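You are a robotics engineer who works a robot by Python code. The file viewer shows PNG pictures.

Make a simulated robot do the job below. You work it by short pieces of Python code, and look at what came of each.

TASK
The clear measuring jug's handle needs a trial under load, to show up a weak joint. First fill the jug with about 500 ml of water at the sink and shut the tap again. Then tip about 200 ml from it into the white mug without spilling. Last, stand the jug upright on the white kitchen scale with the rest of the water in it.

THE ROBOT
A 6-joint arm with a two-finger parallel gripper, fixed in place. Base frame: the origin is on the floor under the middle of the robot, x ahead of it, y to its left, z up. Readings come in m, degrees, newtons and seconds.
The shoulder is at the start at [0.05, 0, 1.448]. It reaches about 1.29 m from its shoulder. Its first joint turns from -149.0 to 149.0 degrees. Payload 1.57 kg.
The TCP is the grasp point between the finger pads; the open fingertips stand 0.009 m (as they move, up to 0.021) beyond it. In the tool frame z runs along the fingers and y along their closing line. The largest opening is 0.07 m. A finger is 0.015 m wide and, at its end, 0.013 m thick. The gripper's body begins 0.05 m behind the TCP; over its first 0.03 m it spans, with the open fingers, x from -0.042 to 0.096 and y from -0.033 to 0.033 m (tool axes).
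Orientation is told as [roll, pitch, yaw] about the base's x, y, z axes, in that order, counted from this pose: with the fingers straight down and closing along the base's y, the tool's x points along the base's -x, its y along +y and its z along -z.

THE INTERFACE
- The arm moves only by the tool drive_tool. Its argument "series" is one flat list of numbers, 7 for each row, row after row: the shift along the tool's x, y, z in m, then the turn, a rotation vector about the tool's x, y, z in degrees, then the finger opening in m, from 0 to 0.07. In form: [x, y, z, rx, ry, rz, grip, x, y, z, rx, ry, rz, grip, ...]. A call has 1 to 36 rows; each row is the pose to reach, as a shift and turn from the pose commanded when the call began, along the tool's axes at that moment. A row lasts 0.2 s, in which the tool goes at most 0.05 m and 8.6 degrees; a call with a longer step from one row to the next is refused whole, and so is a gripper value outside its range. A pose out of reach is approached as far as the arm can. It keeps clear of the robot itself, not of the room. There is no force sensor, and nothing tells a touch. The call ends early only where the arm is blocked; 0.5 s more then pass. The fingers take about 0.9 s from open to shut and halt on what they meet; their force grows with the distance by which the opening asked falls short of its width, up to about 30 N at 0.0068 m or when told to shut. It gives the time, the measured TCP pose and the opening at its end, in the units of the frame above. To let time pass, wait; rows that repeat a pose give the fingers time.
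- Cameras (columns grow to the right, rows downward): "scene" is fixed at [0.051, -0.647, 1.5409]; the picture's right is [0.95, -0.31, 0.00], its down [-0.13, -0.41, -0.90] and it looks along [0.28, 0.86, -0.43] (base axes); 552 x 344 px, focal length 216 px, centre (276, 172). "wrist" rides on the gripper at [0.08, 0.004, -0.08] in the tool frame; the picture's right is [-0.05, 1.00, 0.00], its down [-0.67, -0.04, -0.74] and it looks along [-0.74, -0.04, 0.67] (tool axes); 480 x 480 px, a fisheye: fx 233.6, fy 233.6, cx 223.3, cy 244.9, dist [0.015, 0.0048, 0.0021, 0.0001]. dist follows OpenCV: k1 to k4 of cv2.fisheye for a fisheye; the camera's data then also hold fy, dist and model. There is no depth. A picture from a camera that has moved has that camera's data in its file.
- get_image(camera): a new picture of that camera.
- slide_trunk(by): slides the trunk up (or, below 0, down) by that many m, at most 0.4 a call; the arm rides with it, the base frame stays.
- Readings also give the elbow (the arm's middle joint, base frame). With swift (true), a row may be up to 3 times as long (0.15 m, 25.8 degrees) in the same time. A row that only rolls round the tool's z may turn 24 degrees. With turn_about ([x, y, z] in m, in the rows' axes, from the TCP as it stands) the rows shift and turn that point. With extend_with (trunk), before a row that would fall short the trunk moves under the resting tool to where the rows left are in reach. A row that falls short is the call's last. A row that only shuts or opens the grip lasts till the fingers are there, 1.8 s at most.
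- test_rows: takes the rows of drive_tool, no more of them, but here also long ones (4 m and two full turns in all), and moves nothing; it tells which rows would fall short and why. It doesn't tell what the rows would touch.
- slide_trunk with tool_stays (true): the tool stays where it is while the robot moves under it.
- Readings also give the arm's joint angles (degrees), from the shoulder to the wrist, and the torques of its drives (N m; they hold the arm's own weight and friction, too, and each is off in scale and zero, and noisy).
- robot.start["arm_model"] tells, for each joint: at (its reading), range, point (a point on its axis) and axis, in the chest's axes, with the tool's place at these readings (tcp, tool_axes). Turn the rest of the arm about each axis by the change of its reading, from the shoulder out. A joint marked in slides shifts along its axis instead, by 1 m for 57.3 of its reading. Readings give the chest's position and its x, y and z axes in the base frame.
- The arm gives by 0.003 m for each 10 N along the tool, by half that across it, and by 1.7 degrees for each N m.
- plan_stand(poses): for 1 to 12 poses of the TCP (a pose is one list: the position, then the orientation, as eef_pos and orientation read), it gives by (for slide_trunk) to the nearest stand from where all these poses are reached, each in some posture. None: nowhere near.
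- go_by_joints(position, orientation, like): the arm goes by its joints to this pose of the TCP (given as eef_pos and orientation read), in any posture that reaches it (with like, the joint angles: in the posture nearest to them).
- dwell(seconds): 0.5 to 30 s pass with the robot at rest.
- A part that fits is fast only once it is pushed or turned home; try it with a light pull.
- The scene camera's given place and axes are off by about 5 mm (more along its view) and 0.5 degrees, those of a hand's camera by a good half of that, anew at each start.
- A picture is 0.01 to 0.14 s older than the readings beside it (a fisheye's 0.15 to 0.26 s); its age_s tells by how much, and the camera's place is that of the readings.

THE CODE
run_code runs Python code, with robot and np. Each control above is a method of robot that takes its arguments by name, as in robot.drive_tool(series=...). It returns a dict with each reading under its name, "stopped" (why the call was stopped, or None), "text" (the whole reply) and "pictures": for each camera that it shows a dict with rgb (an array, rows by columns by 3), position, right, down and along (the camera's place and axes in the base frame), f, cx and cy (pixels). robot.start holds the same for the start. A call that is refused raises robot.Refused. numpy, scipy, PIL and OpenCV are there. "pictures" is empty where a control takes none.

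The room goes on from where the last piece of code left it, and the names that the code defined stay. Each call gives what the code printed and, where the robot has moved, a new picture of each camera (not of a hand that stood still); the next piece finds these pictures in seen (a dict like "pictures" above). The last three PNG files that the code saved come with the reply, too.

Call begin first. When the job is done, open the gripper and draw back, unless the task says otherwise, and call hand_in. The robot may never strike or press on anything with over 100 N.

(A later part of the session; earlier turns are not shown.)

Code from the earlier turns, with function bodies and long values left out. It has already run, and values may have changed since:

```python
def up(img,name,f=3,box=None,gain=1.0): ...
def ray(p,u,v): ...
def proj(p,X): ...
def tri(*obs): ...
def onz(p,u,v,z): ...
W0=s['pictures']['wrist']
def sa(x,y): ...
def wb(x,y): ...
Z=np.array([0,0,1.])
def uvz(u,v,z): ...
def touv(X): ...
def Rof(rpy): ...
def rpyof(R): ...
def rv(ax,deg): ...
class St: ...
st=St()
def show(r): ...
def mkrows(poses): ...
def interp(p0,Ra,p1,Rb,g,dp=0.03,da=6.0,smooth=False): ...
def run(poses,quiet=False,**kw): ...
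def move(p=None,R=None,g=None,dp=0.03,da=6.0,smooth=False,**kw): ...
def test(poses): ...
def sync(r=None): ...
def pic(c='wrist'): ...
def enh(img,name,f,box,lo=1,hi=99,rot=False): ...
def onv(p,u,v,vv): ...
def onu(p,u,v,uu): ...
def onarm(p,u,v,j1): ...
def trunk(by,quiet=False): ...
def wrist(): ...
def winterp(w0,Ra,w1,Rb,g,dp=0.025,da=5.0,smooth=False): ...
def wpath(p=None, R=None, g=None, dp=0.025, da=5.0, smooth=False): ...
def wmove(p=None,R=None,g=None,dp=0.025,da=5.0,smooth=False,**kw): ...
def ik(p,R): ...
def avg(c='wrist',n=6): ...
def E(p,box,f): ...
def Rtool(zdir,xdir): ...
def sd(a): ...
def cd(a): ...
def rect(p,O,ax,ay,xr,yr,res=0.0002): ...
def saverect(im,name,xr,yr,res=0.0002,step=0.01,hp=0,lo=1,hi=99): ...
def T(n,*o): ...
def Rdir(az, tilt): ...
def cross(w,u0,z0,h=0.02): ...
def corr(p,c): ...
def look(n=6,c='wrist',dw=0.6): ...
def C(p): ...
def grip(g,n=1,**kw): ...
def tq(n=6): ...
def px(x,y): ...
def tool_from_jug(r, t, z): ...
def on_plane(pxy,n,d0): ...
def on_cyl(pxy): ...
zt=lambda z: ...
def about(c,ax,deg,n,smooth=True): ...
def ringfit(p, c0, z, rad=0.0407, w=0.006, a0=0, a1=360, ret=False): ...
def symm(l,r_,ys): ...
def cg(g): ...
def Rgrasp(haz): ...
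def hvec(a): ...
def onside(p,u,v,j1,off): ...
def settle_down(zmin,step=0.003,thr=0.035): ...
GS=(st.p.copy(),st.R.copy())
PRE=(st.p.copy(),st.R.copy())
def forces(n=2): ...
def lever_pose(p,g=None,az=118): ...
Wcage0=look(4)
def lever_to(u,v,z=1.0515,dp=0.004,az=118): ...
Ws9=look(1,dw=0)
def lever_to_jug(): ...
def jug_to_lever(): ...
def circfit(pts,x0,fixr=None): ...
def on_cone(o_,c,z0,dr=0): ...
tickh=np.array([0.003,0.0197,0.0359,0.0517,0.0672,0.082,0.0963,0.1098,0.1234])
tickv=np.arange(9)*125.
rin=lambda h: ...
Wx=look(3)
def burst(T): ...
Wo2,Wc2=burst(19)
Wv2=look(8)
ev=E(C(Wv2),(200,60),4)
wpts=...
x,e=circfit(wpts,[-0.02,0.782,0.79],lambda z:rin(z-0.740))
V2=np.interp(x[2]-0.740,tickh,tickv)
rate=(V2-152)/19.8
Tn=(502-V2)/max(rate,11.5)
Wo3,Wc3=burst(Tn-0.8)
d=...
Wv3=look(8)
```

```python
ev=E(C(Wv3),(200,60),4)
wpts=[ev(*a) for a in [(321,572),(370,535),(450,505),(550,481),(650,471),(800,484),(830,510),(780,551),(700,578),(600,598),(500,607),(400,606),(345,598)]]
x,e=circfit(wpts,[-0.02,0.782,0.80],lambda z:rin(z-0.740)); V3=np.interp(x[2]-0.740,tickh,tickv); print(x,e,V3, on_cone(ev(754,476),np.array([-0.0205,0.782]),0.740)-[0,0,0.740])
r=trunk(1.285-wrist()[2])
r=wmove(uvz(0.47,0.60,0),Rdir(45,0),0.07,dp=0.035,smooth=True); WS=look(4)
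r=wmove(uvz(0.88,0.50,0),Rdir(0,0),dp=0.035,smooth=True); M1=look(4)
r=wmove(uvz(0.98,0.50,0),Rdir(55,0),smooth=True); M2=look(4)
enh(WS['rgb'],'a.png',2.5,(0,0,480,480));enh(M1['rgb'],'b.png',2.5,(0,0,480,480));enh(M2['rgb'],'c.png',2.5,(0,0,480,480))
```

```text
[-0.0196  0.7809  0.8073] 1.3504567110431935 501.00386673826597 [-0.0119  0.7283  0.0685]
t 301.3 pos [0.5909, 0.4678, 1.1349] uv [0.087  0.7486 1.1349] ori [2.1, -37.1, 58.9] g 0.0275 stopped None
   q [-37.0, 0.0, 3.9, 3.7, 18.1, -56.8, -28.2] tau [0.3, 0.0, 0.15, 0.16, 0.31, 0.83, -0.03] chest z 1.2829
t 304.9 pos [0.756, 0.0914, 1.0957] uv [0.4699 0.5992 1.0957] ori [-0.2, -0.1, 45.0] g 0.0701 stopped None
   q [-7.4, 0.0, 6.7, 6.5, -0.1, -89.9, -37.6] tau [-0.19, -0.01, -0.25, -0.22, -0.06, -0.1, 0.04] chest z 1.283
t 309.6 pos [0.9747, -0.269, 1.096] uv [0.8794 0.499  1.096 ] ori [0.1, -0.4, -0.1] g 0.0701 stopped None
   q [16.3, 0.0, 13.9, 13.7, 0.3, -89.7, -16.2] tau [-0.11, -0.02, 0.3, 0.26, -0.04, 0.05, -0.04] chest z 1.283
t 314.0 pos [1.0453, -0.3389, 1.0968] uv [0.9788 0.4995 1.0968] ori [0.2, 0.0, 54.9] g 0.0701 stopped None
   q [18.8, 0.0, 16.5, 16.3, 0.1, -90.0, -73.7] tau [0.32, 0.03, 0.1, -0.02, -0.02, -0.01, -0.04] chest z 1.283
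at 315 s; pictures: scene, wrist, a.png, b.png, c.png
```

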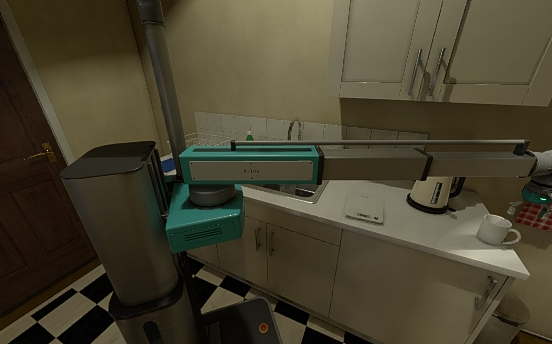

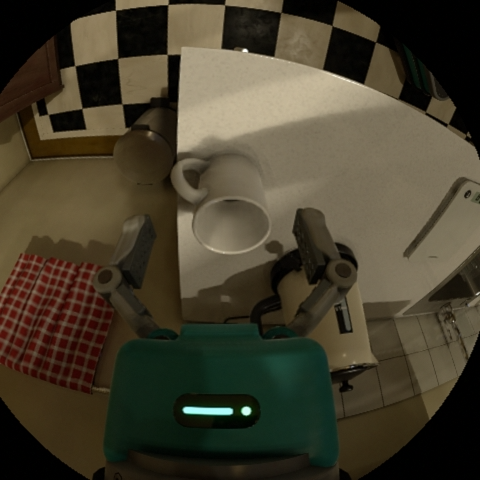

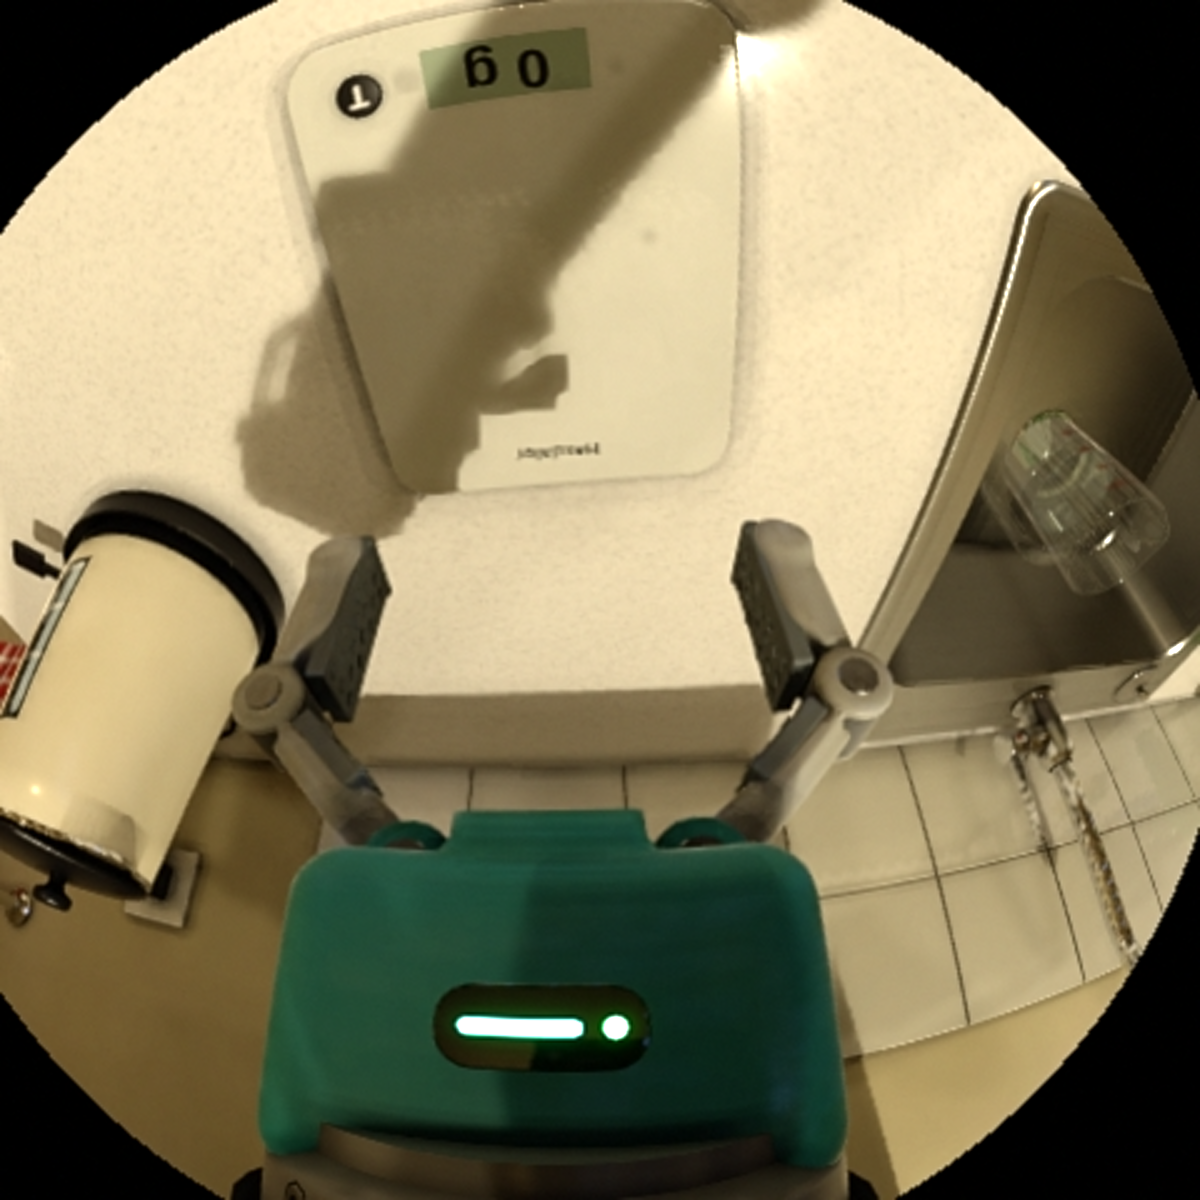

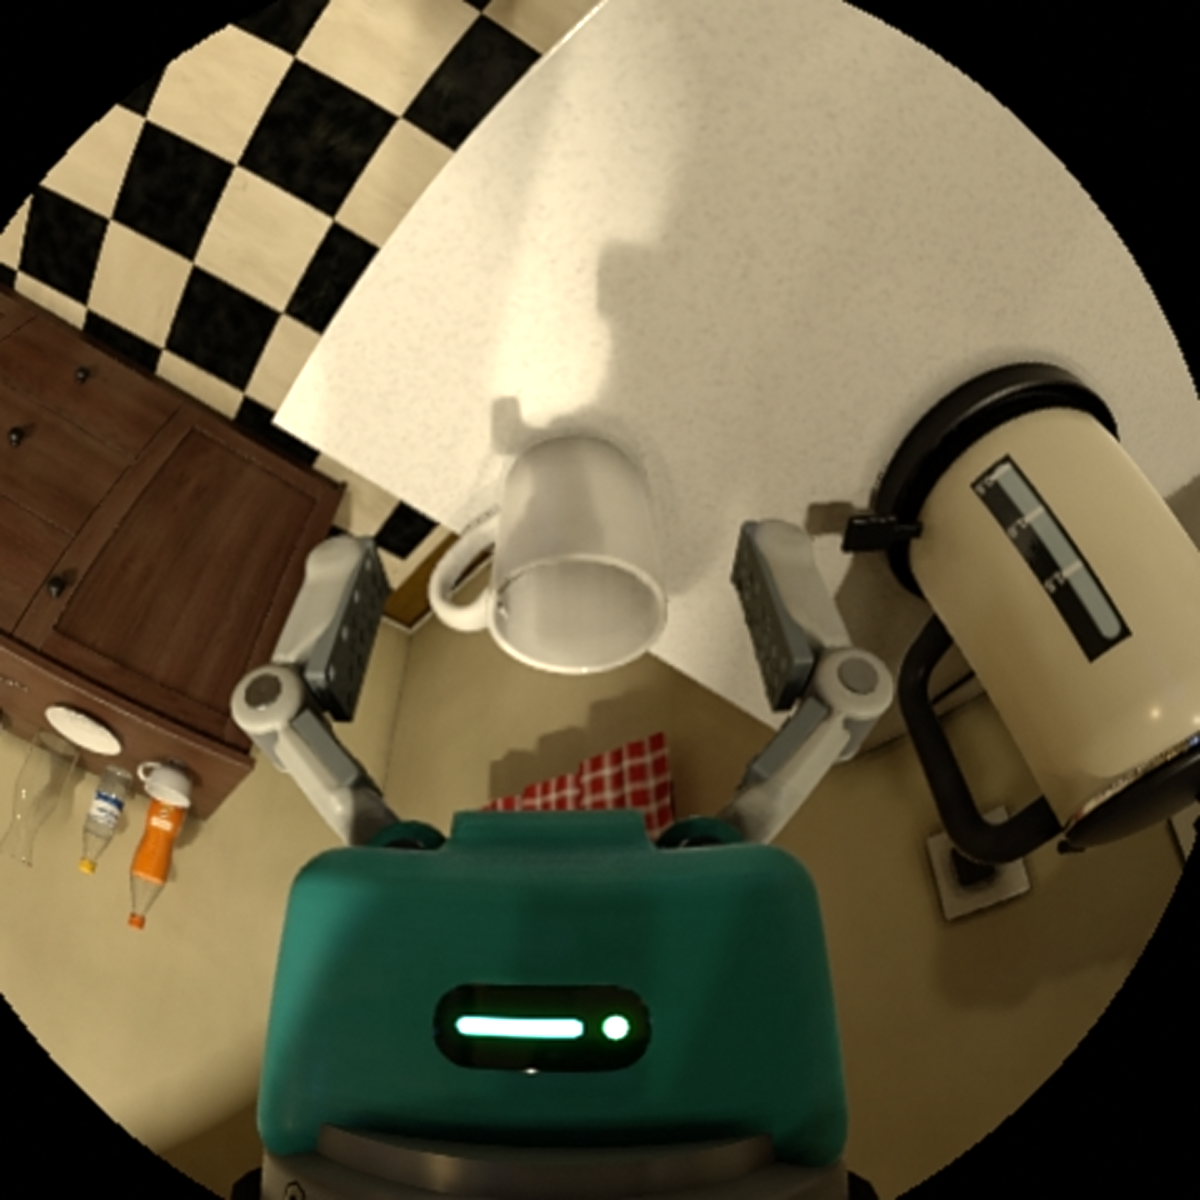

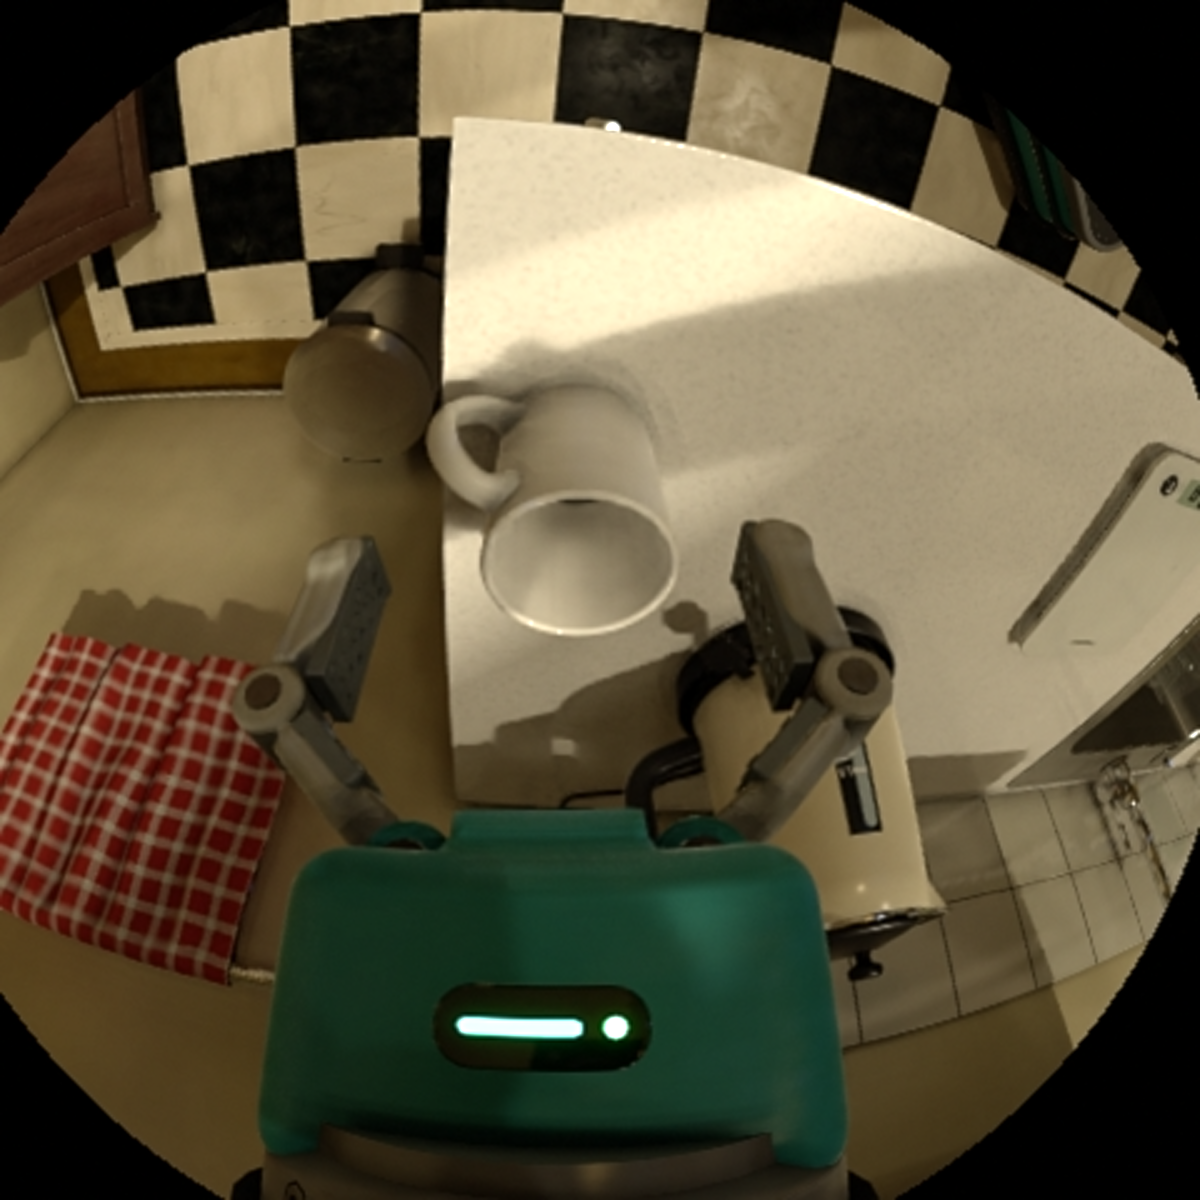

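```python
m1=E(C(M1),(0,0),2.5);m2=E(C(M2),(0,0),2.5)
mp=[m1(*a) for a in [(490,610),(515,572),(575,555),(635,568),(666,608),(640,654),(580,672),(515,655)]]+[m2(*a) for a in [(483,565),(510,513),(575,492),(645,509),(677,560),(648,613),(578,635),(512,616)]]
x,e=circfit(mp,[0.965,0.585,1.0,0.04]);print(x,e)
r=wmove(uvz(x[0]-0.028,x[1]+0.04,0),Rdir(80,-5),smooth=True); M3=look(6)
enh(M3['rgb'],'a.png',4,(90,0,370,260))
```

```text
[0.9618 0.5846 1.0055 0.0394] 0.5957293850011638
t 316.9 pos [1.1003, -0.2192, 1.0974] uv [0.933  0.623  1.0974] ori [-0.2, 4.9, 80.0] g 0.0701 stopped None
   q [10.9, 0.0, 17.1, 16.9, -4.8, -89.8, -90.9] tau [-0.34, 0.0, 0.39, 0.33, -0.15, 0.14, -0.02] chest z 1.2832
at 318 s; pictures: scene, wrist, a.png
```

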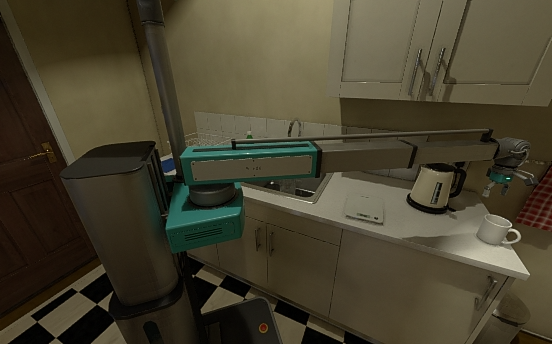

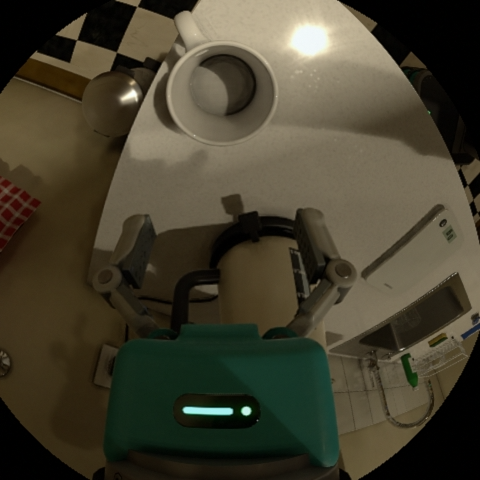

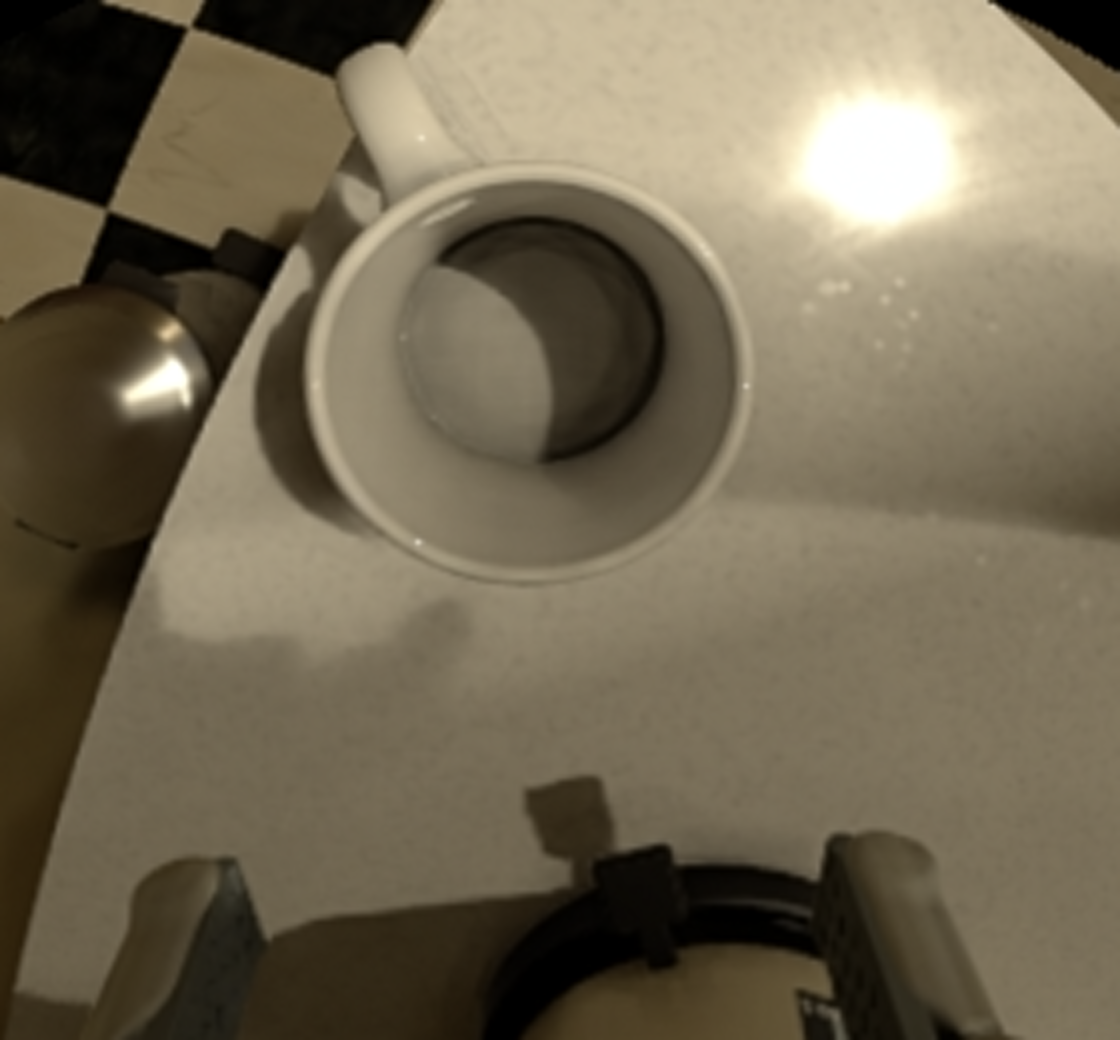

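```python
m3=E(C(M3),(90,0),4)
mp3=[m3(*a) for a in [(306,370),(365,228),(530,161),(690,222),(754,380),(690,520),(530,586),(370,520)]]
x,e=circfit(mp+mp3,[0.965,0.585,1.0,0.04]);print(x,e); MUG=x.copy()
print('inner',circfit([m3(*a) for a in [(325,370),(380,240),(530,181),(675,235),(735,380),(677,506),(530,568),(383,506)]],[0.965,0.585,1.0],lambda z:0.036))
bp=[m3(*a) for a in [(400,340),(440,254),(535,217),(625,250),(666,340),(630,422),(540,464),(440,430)]]
for rr in (0.032,0.034,0.036): print(rr,circfit(bp,[0.965,0.585,0.92],lambda z:rr))
print(circfit(bp+[m2(575,503)],[0.965,0.585,0.92,0.035]))
enh(M3['rgb'],'a.png',9,(160,30,290,155),0,100)
enh(M2['rgb'],'b.png',9,(180,170,290,265),0,100)
ws=E(C(WS),(0,0),2.5)
T('button',ws(359,96),(C(W0),)+wb(757,339)[1:],m2(1170,485))
print([touv(onz(*ws(*a),0.928)) for a in [(290,100),(385,450),(560,484),(735,400),(738,100),(420,24)]])
```

```text
[0.9617 0.5852 1.0053 0.0398] 1.1778539373787282
inner (array([0.9617, 0.585 , 1.0074]), np.float64(0.5012044300225398))
0.032 (array([0.9624, 0.5846, 0.9364]), np.float64(0.34591760153620044))
0.034 (array([0.9619, 0.5858, 0.9211]), np.float64(0.34591761440304936))
0.036 (array([0.9614, 0.587 , 0.9058]), np.float64(0.34591763839509326))
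(array([0.9616, 0.5865, 0.9122, 0.0352]), np.float64(0.345917917864341))
button [0.5397 0.5046 0.9304] [0.3079 0.7294 1.0063]
[array([0.5682, 0.4994, 0.928 ]), array([0.562 , 0.6706, 0.928 ]), array([0.4753, 0.6982, 0.928 ]), array([0.3903, 0.6503, 0.928 ]), array([0.4   , 0.5149, 0.928 ]), array([0.5141, 0.4806, 0.928 ])]
at 318 s; pictures: a.png, b.png
```

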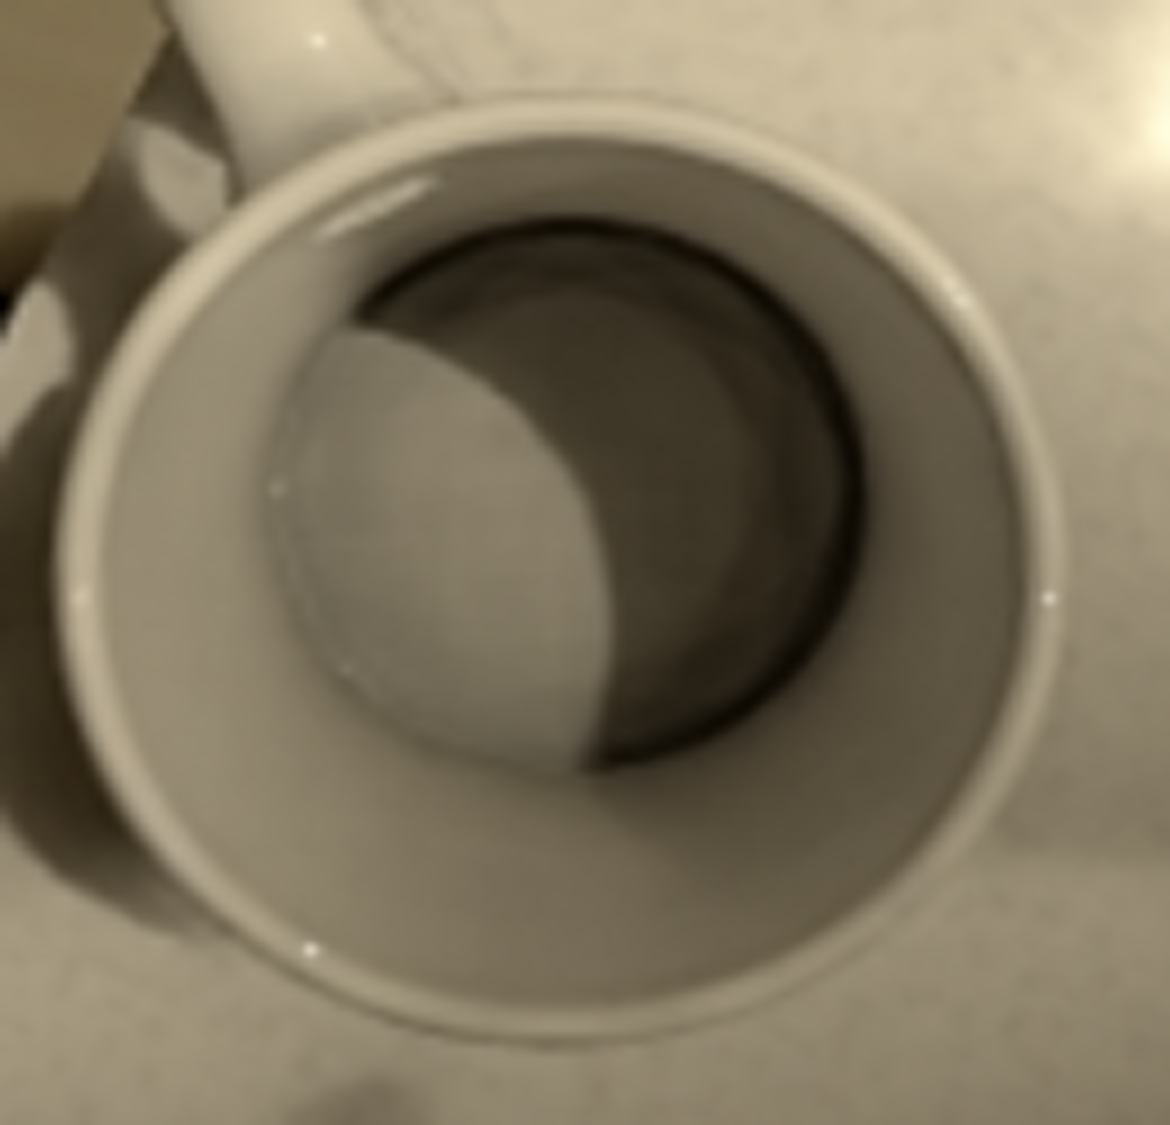

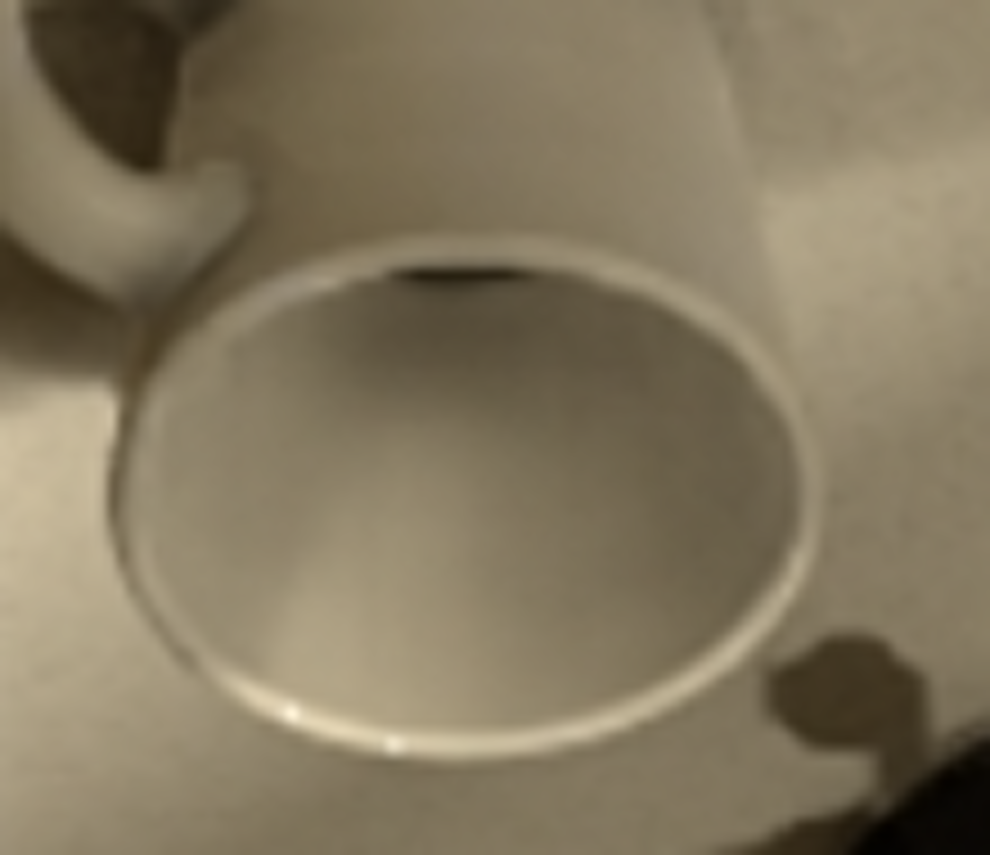

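```python
r=wmove(uvz(0.80,0.50,0),Rdir(50,0),dp=0.035,smooth=True,quiet=True)
r=wmove(uvz(0.0,0.675,0),Rdir(60,15),0.028,dp=0.04,smooth=True)
r=trunk(0.95-st.p[2])
Wsp=look(10); show(st.last)
enh(Wsp['rgb'],'a.png',5,(160,130,400,330))
OS=uvz(-0.020,0.7815,0.740); sp=hvec(150)
xr=(-0.11,0.10);yr=(0.0,0.19)
saverect(rect(C(Wsp),OS,sp,Z,xr,yr),'b.png',xr,yr,hp=25)
```

```text
t 326.7 pos [0.4774, 0.4779, 1.1029] uv [-0.0004  0.6755  1.1029] ori [-0.1, -14.9, 59.8] g 0.0277 stopped None
   q [-47.3, 0.0, 3.3, 3.2, 3.2, -75.3, -12.9] tau [-0.16, 0.0, 0.17, 0.17, 0.07, 0.39, 0.03] chest z 1.2832
t 329.0 pos [0.4771, 0.4768, 0.9459] uv [0.0002 0.6745 0.9459] ori [-0.1, -15.0, 59.8] g 0.0277 stopped None
   q [-47.3, 0.0, 3.3, 3.2, 3.3, -75.3, -13.0] tau [0.09, 0.05, 0.16, 0.23, 0.03, 0.26, 0.02] chest z 1.1269
t 329.6 pos [0.477, 0.4768, 0.9459] uv [0.0001 0.6744 0.9459] ori [-0.1, -14.9, 59.8] g 0.0277 stopped None
   q [-47.3, 0.0, 3.3, 3.2, 3.3, -75.3, -12.9] tau [-0.09, 0.0, 0.01, -0.22, 0.05, 0.4, 0.02] chest z 1.1269
at 330 s; pictures: scene, wrist, a.png, b.png
```

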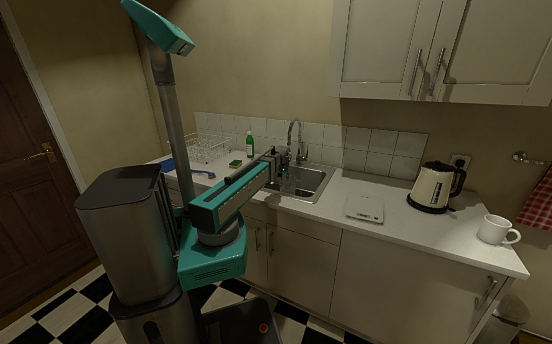

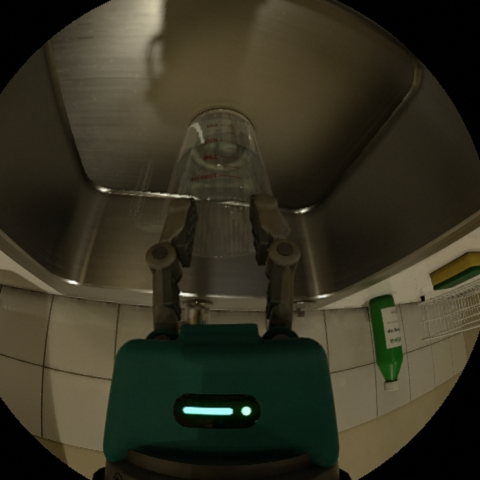

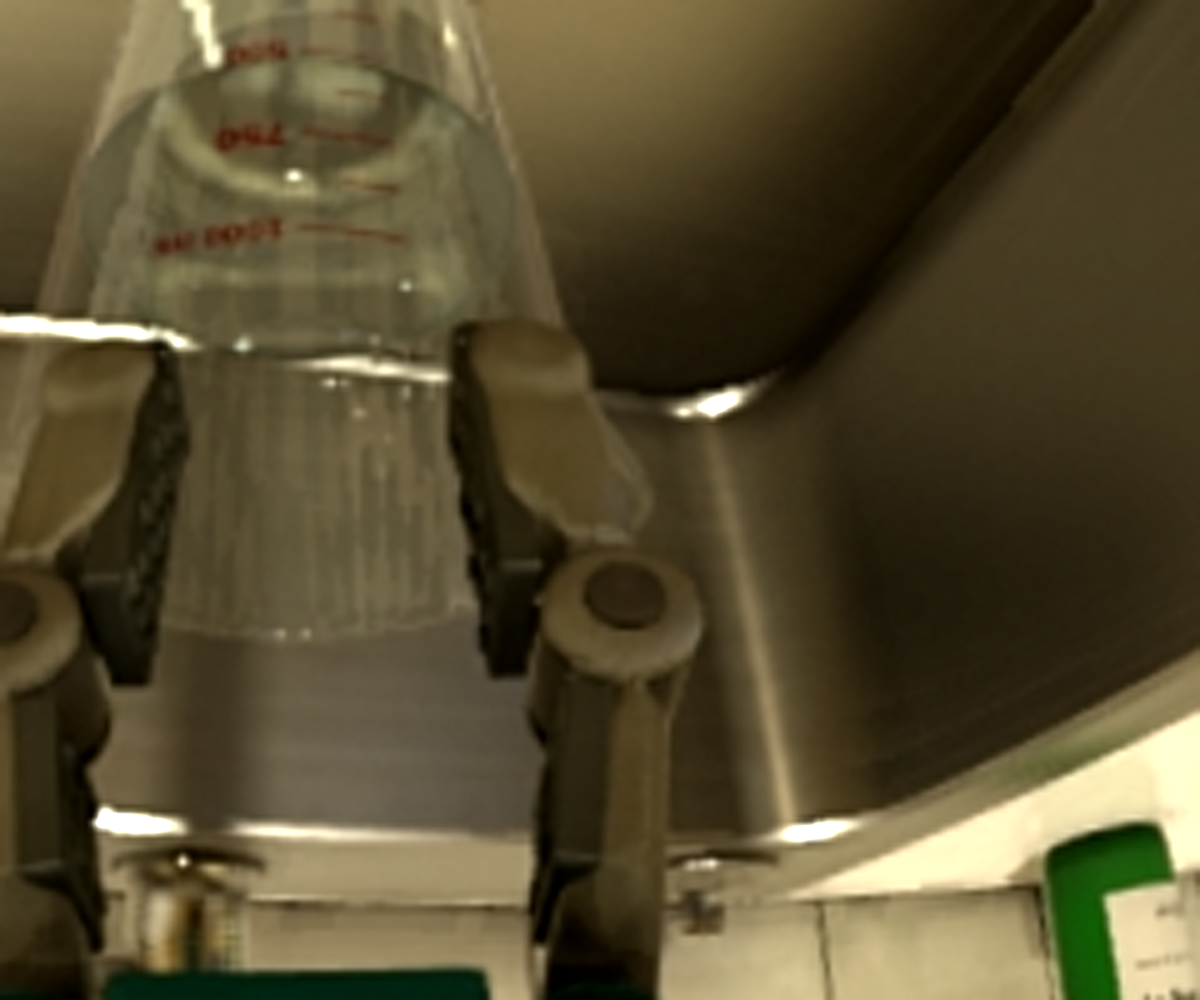

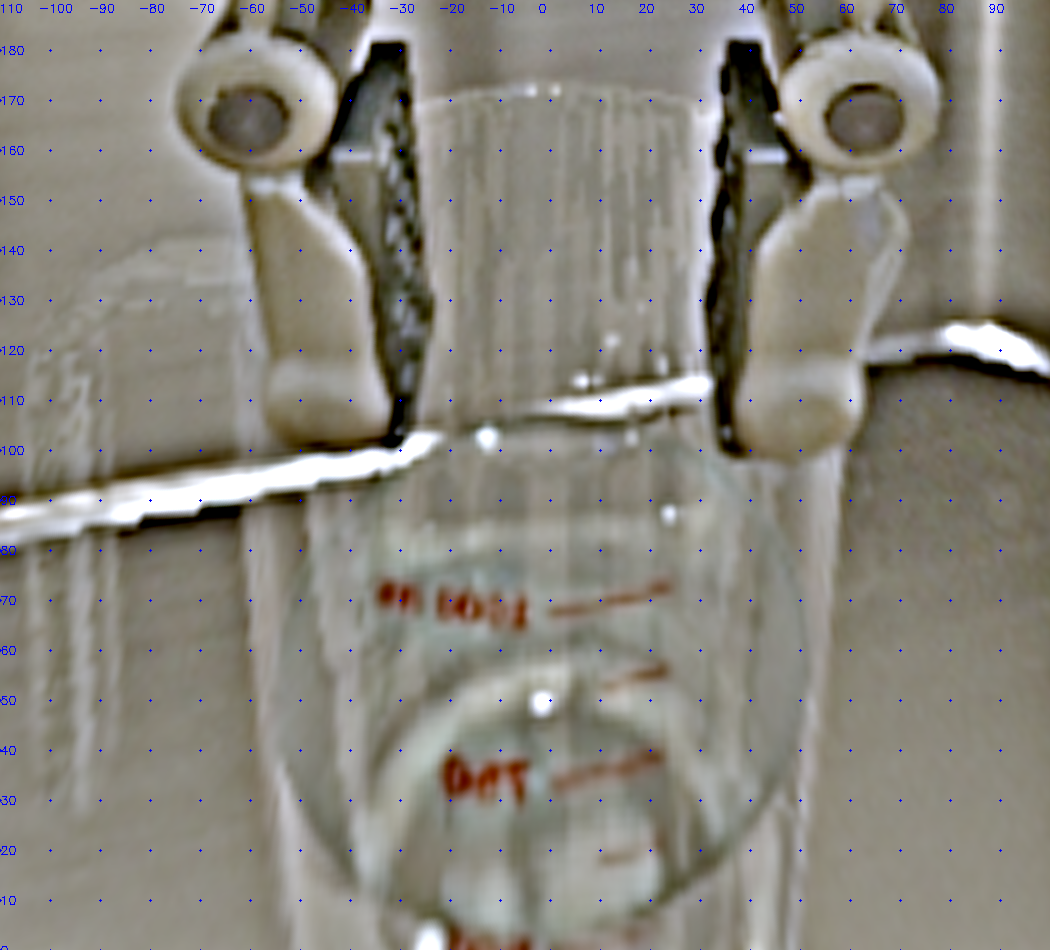

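```python
r=run([(st.p,st.R,0.07)]*2,quiet=True)
Wsp2=look(12)
xr=(-0.11,0.10);yr=(0.0,0.19)
saverect(rect(C(Wsp2),OS,sp,Z,xr,yr),'b.png',xr,yr,hp=25)
yr=(-0.08,0.08)
saverect(rect(C(Wsp2),OS+Z*0.147,sp,np.cross(Z,sp),xr,yr),'a.png',xr,yr,hp=25)
r=wmove(PRE[0],PRE[1],0.028,smooth=True)
r=trunk(PRE[0][2]-st.p[2]+0.003)
Wy=look(4); show(st.last)
```

```text
t 333.0 pos [0.591, 0.4683, 0.977] uv [0.0868 0.749  0.977 ] ori [1.9, -37.2, 58.7] g 0.0282 stopped None
   q [-37.1, 0.0, 3.8, 3.7, 17.6, -56.6, -27.6] tau [-0.43, 0.0, -0.18, -0.15, 0.25, 0.95, -0.01] chest z 1.1251
t 335.0 pos [0.591, 0.4665, 0.8339] uv [0.088  0.7478 0.8339] ori [1.7, -37.4, 58.7] g 0.0282 stopped None
   q [-37.1, 0.0, 3.8, 3.7, 17.5, -56.5, -27.6] tau [0.01, -0.01, 0.27, 0.25, 0.28, 0.89, 0.0] chest z 0.9828
t 335.6 pos [0.5912, 0.4678, 0.8358] uv [0.0873 0.7488 0.8358] ori [1.7, -37.3, 58.7] g 0.0282 stopped None
   q [-37.1, 0.0, 3.8, 3.7, 17.5, -56.6, -27.5] tau [-0.08, -0.05, 0.08, 0.06, 0.23, 0.82, 0.02] chest z 0.984
at 336 s; pictures: scene, wrist, b.png, a.png
```

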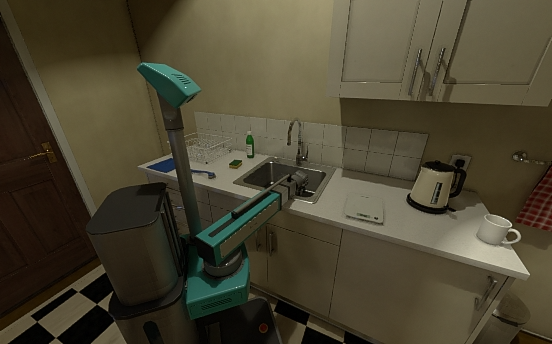

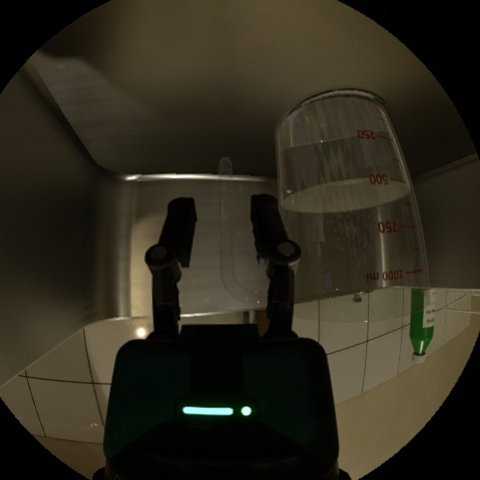

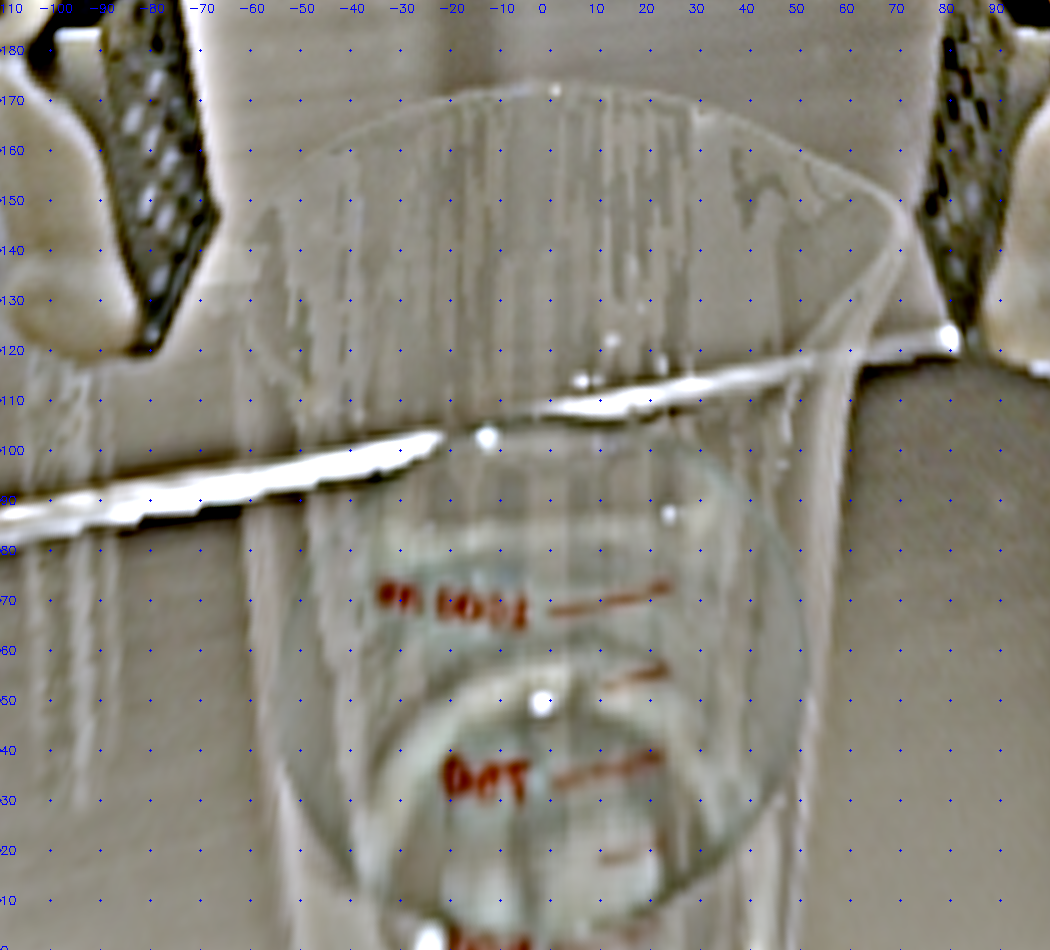

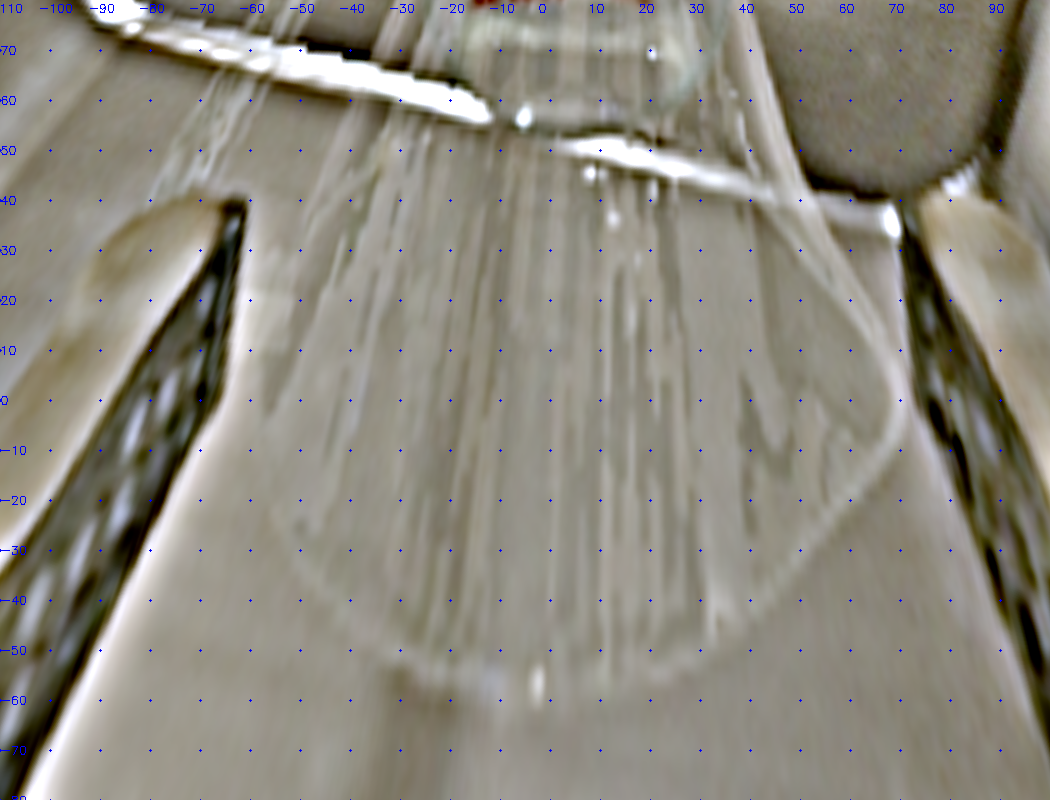

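```python
r=wmove(GS[0],GS[1],dp=0.008,smooth=True)
Wz0=look(6); show(st.last)
r=run([(st.p,st.R,g) for g in (0.02,0.014,0.009,0.004,0.0,0.0)])
Wz1=look(6); forces(1)
r=trunk(0.005); forces(1); Wz2=look(6)
enh(Wz1['rgb'],'a.png',3,(130,0,480,400));enh(Wz2['rgb'],'b.png',3,(130,0,480,400))
```

```text
t 338.2 pos [0.6204, 0.5191, 0.8336] uv [0.0716 0.8057 0.8336] ori [1.6, -37.2, 58.7] g 0.0282 stopped None
   q [-39.1, 0.0, 5.4, 5.3, 16.1, -56.1, -25.1] tau [-0.31, 0.0, -0.2, 0.1, 0.23, 0.86, 0.0] chest z 0.984
t 338.8 pos [0.6203, 0.5191, 0.8336] uv [0.0716 0.8057 0.8336] ori [1.6, -37.2, 58.7] g 0.0282 stopped None
   q [-39.1, 0.0, 5.4, 5.3, 16.2, -56.1, -25.1] tau [-0.05, 0.02, -0.11, -0.07, 0.23, 0.85, 0.0] chest z 0.984
t 341.0 pos [0.6205, 0.519, 0.8335] uv [0.0718 0.8057 0.8335] ori [1.8, -37.0, 58.5] g 0.0095 stopped None
   q [-39.1, 0.0, 5.4, 5.3, 16.2, -56.2, -25.1] tau [-0.02, -0.03, -0.16, -0.11, 0.17, 0.67, -0.01] chest z 0.984
  pos [0.0717 0.8057 0.8335] cmd [0.0718 0.8066 0.8391] g 0.0095 j1 -0.04 slides -0.36 -0.18 j5 0.14 j6 0.63 j7 -0.02 t 342.1
t 342.7 pos [0.6219, 0.5179, 0.8401] uv [0.0735 0.806  0.8401] ori [1.2, -37.0, 59.0] g 0.0095 stopped None
   q [-39.2, 0.0, 5.4, 5.3, 15.7, -56.0, -25.0] tau [-0.01, -0.04, 0.2, -0.11, 0.49, 1.18, 0.1] chest z 0.9879
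  pos [0.0737 0.806  0.8398] cmd [0.0718 0.8066 0.843 ] g 0.0095 j1 -0.25 slides 0.07 -0.11 j5 0.47 j6 1.13 j7 0.11 t 343.2
at 344 s; pictures: scene, wrist, a.png, b.png
```

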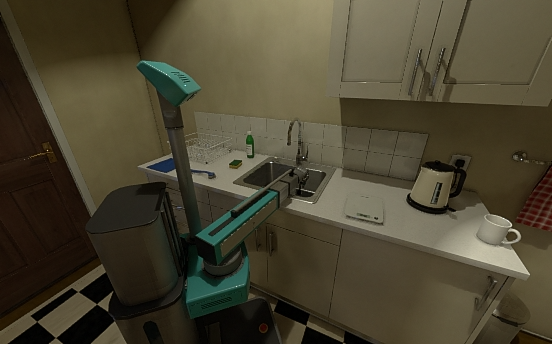

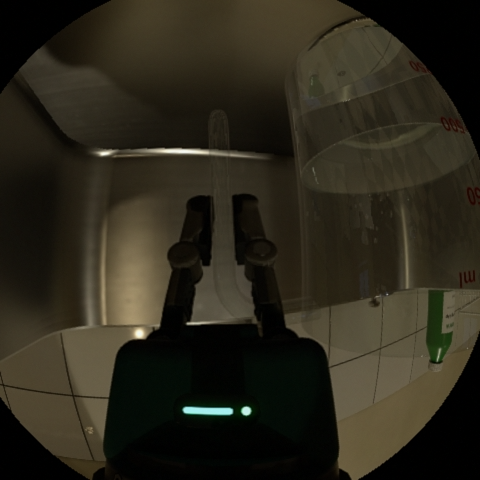

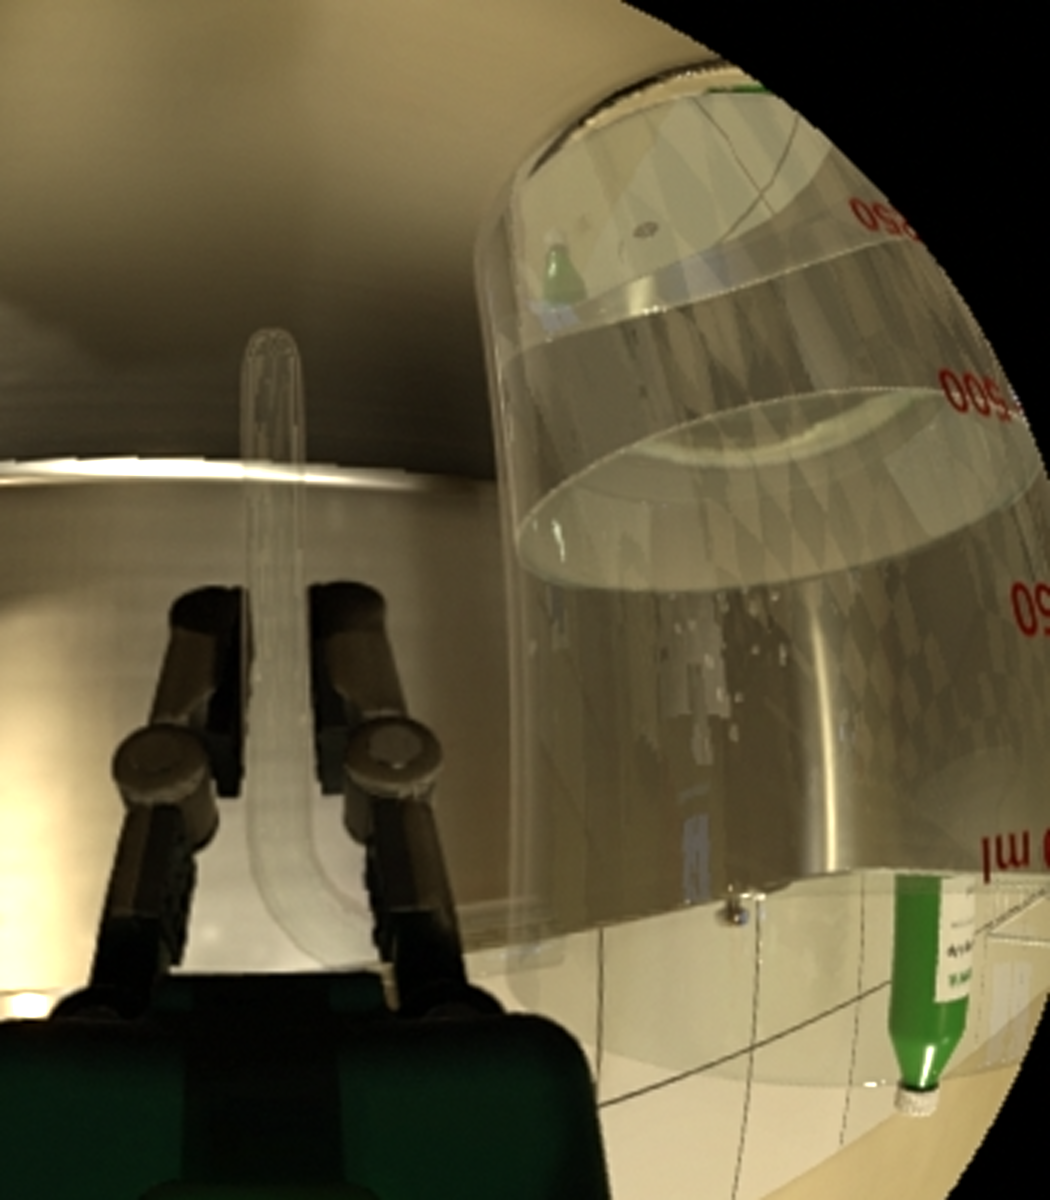

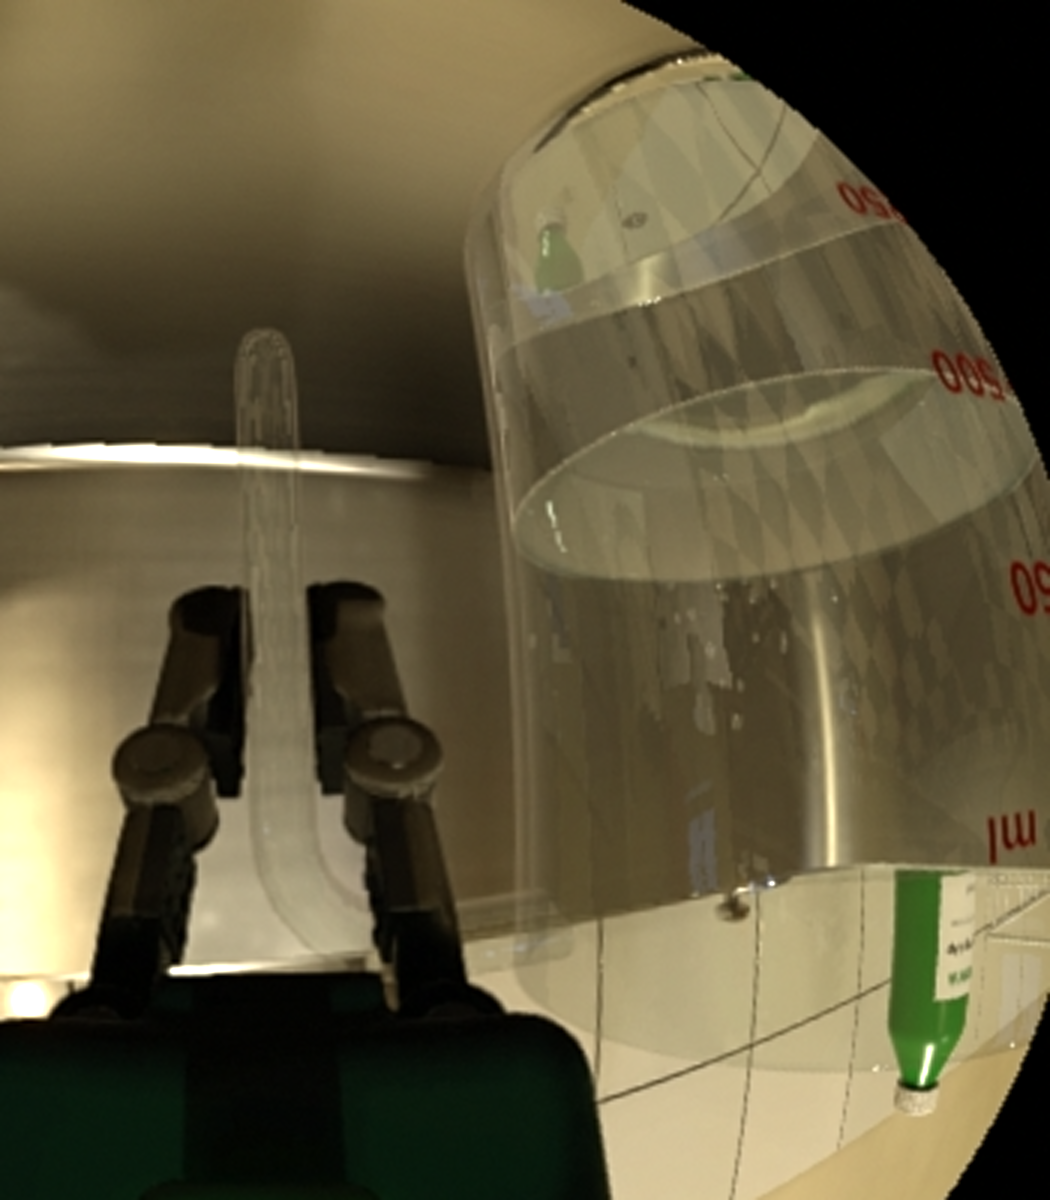

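```python
def trunk(by,quiet=False):
    r=robot.slide_trunk(by=float(by)); st.last=r
    st.p=st.p+Z*(r['chest position'][2]+0.0002-wrist()[2])
    if r['stopped']: print('STOPPED',r['text'])
    if not quiet: show(r)
    return r
for i in range(3):
    r=trunk(0.005,quiet=True); forces(1); print(st.last['orientation'])
Wz3=look(6)
enh(Wz3['rgb'],'b.png',3,(130,0,480,400))
```

```text
pos [0.0714 0.8081 0.8433] cmd [0.0718 0.8066 0.8441] g 0.0095 j1 0.17 slides 0.19 0.00 j5 0.78 j6 1.37 j7 0.38 t 345.0
[0.5, -37.1, 59.4]
  pos [0.0716 0.806  0.8508] cmd [0.0718 0.8066 0.852 ] g 0.01 j1 -0.18 slides -0.20 -0.09 j5 0.77 j6 1.43 j7 0.38 t 346.4
[2.0, -37.4, 58.6]
  pos [0.0718 0.8057 0.8564] cmd [0.0718 0.8066 0.856 ] g 0.01 j1 -0.02 slides -0.03 -0.07 j5 0.82 j6 1.36 j7 0.37 t 347.6
[2.0, -37.4, 58.6]
at 348 s; pictures: scene, wrist, b.png
```

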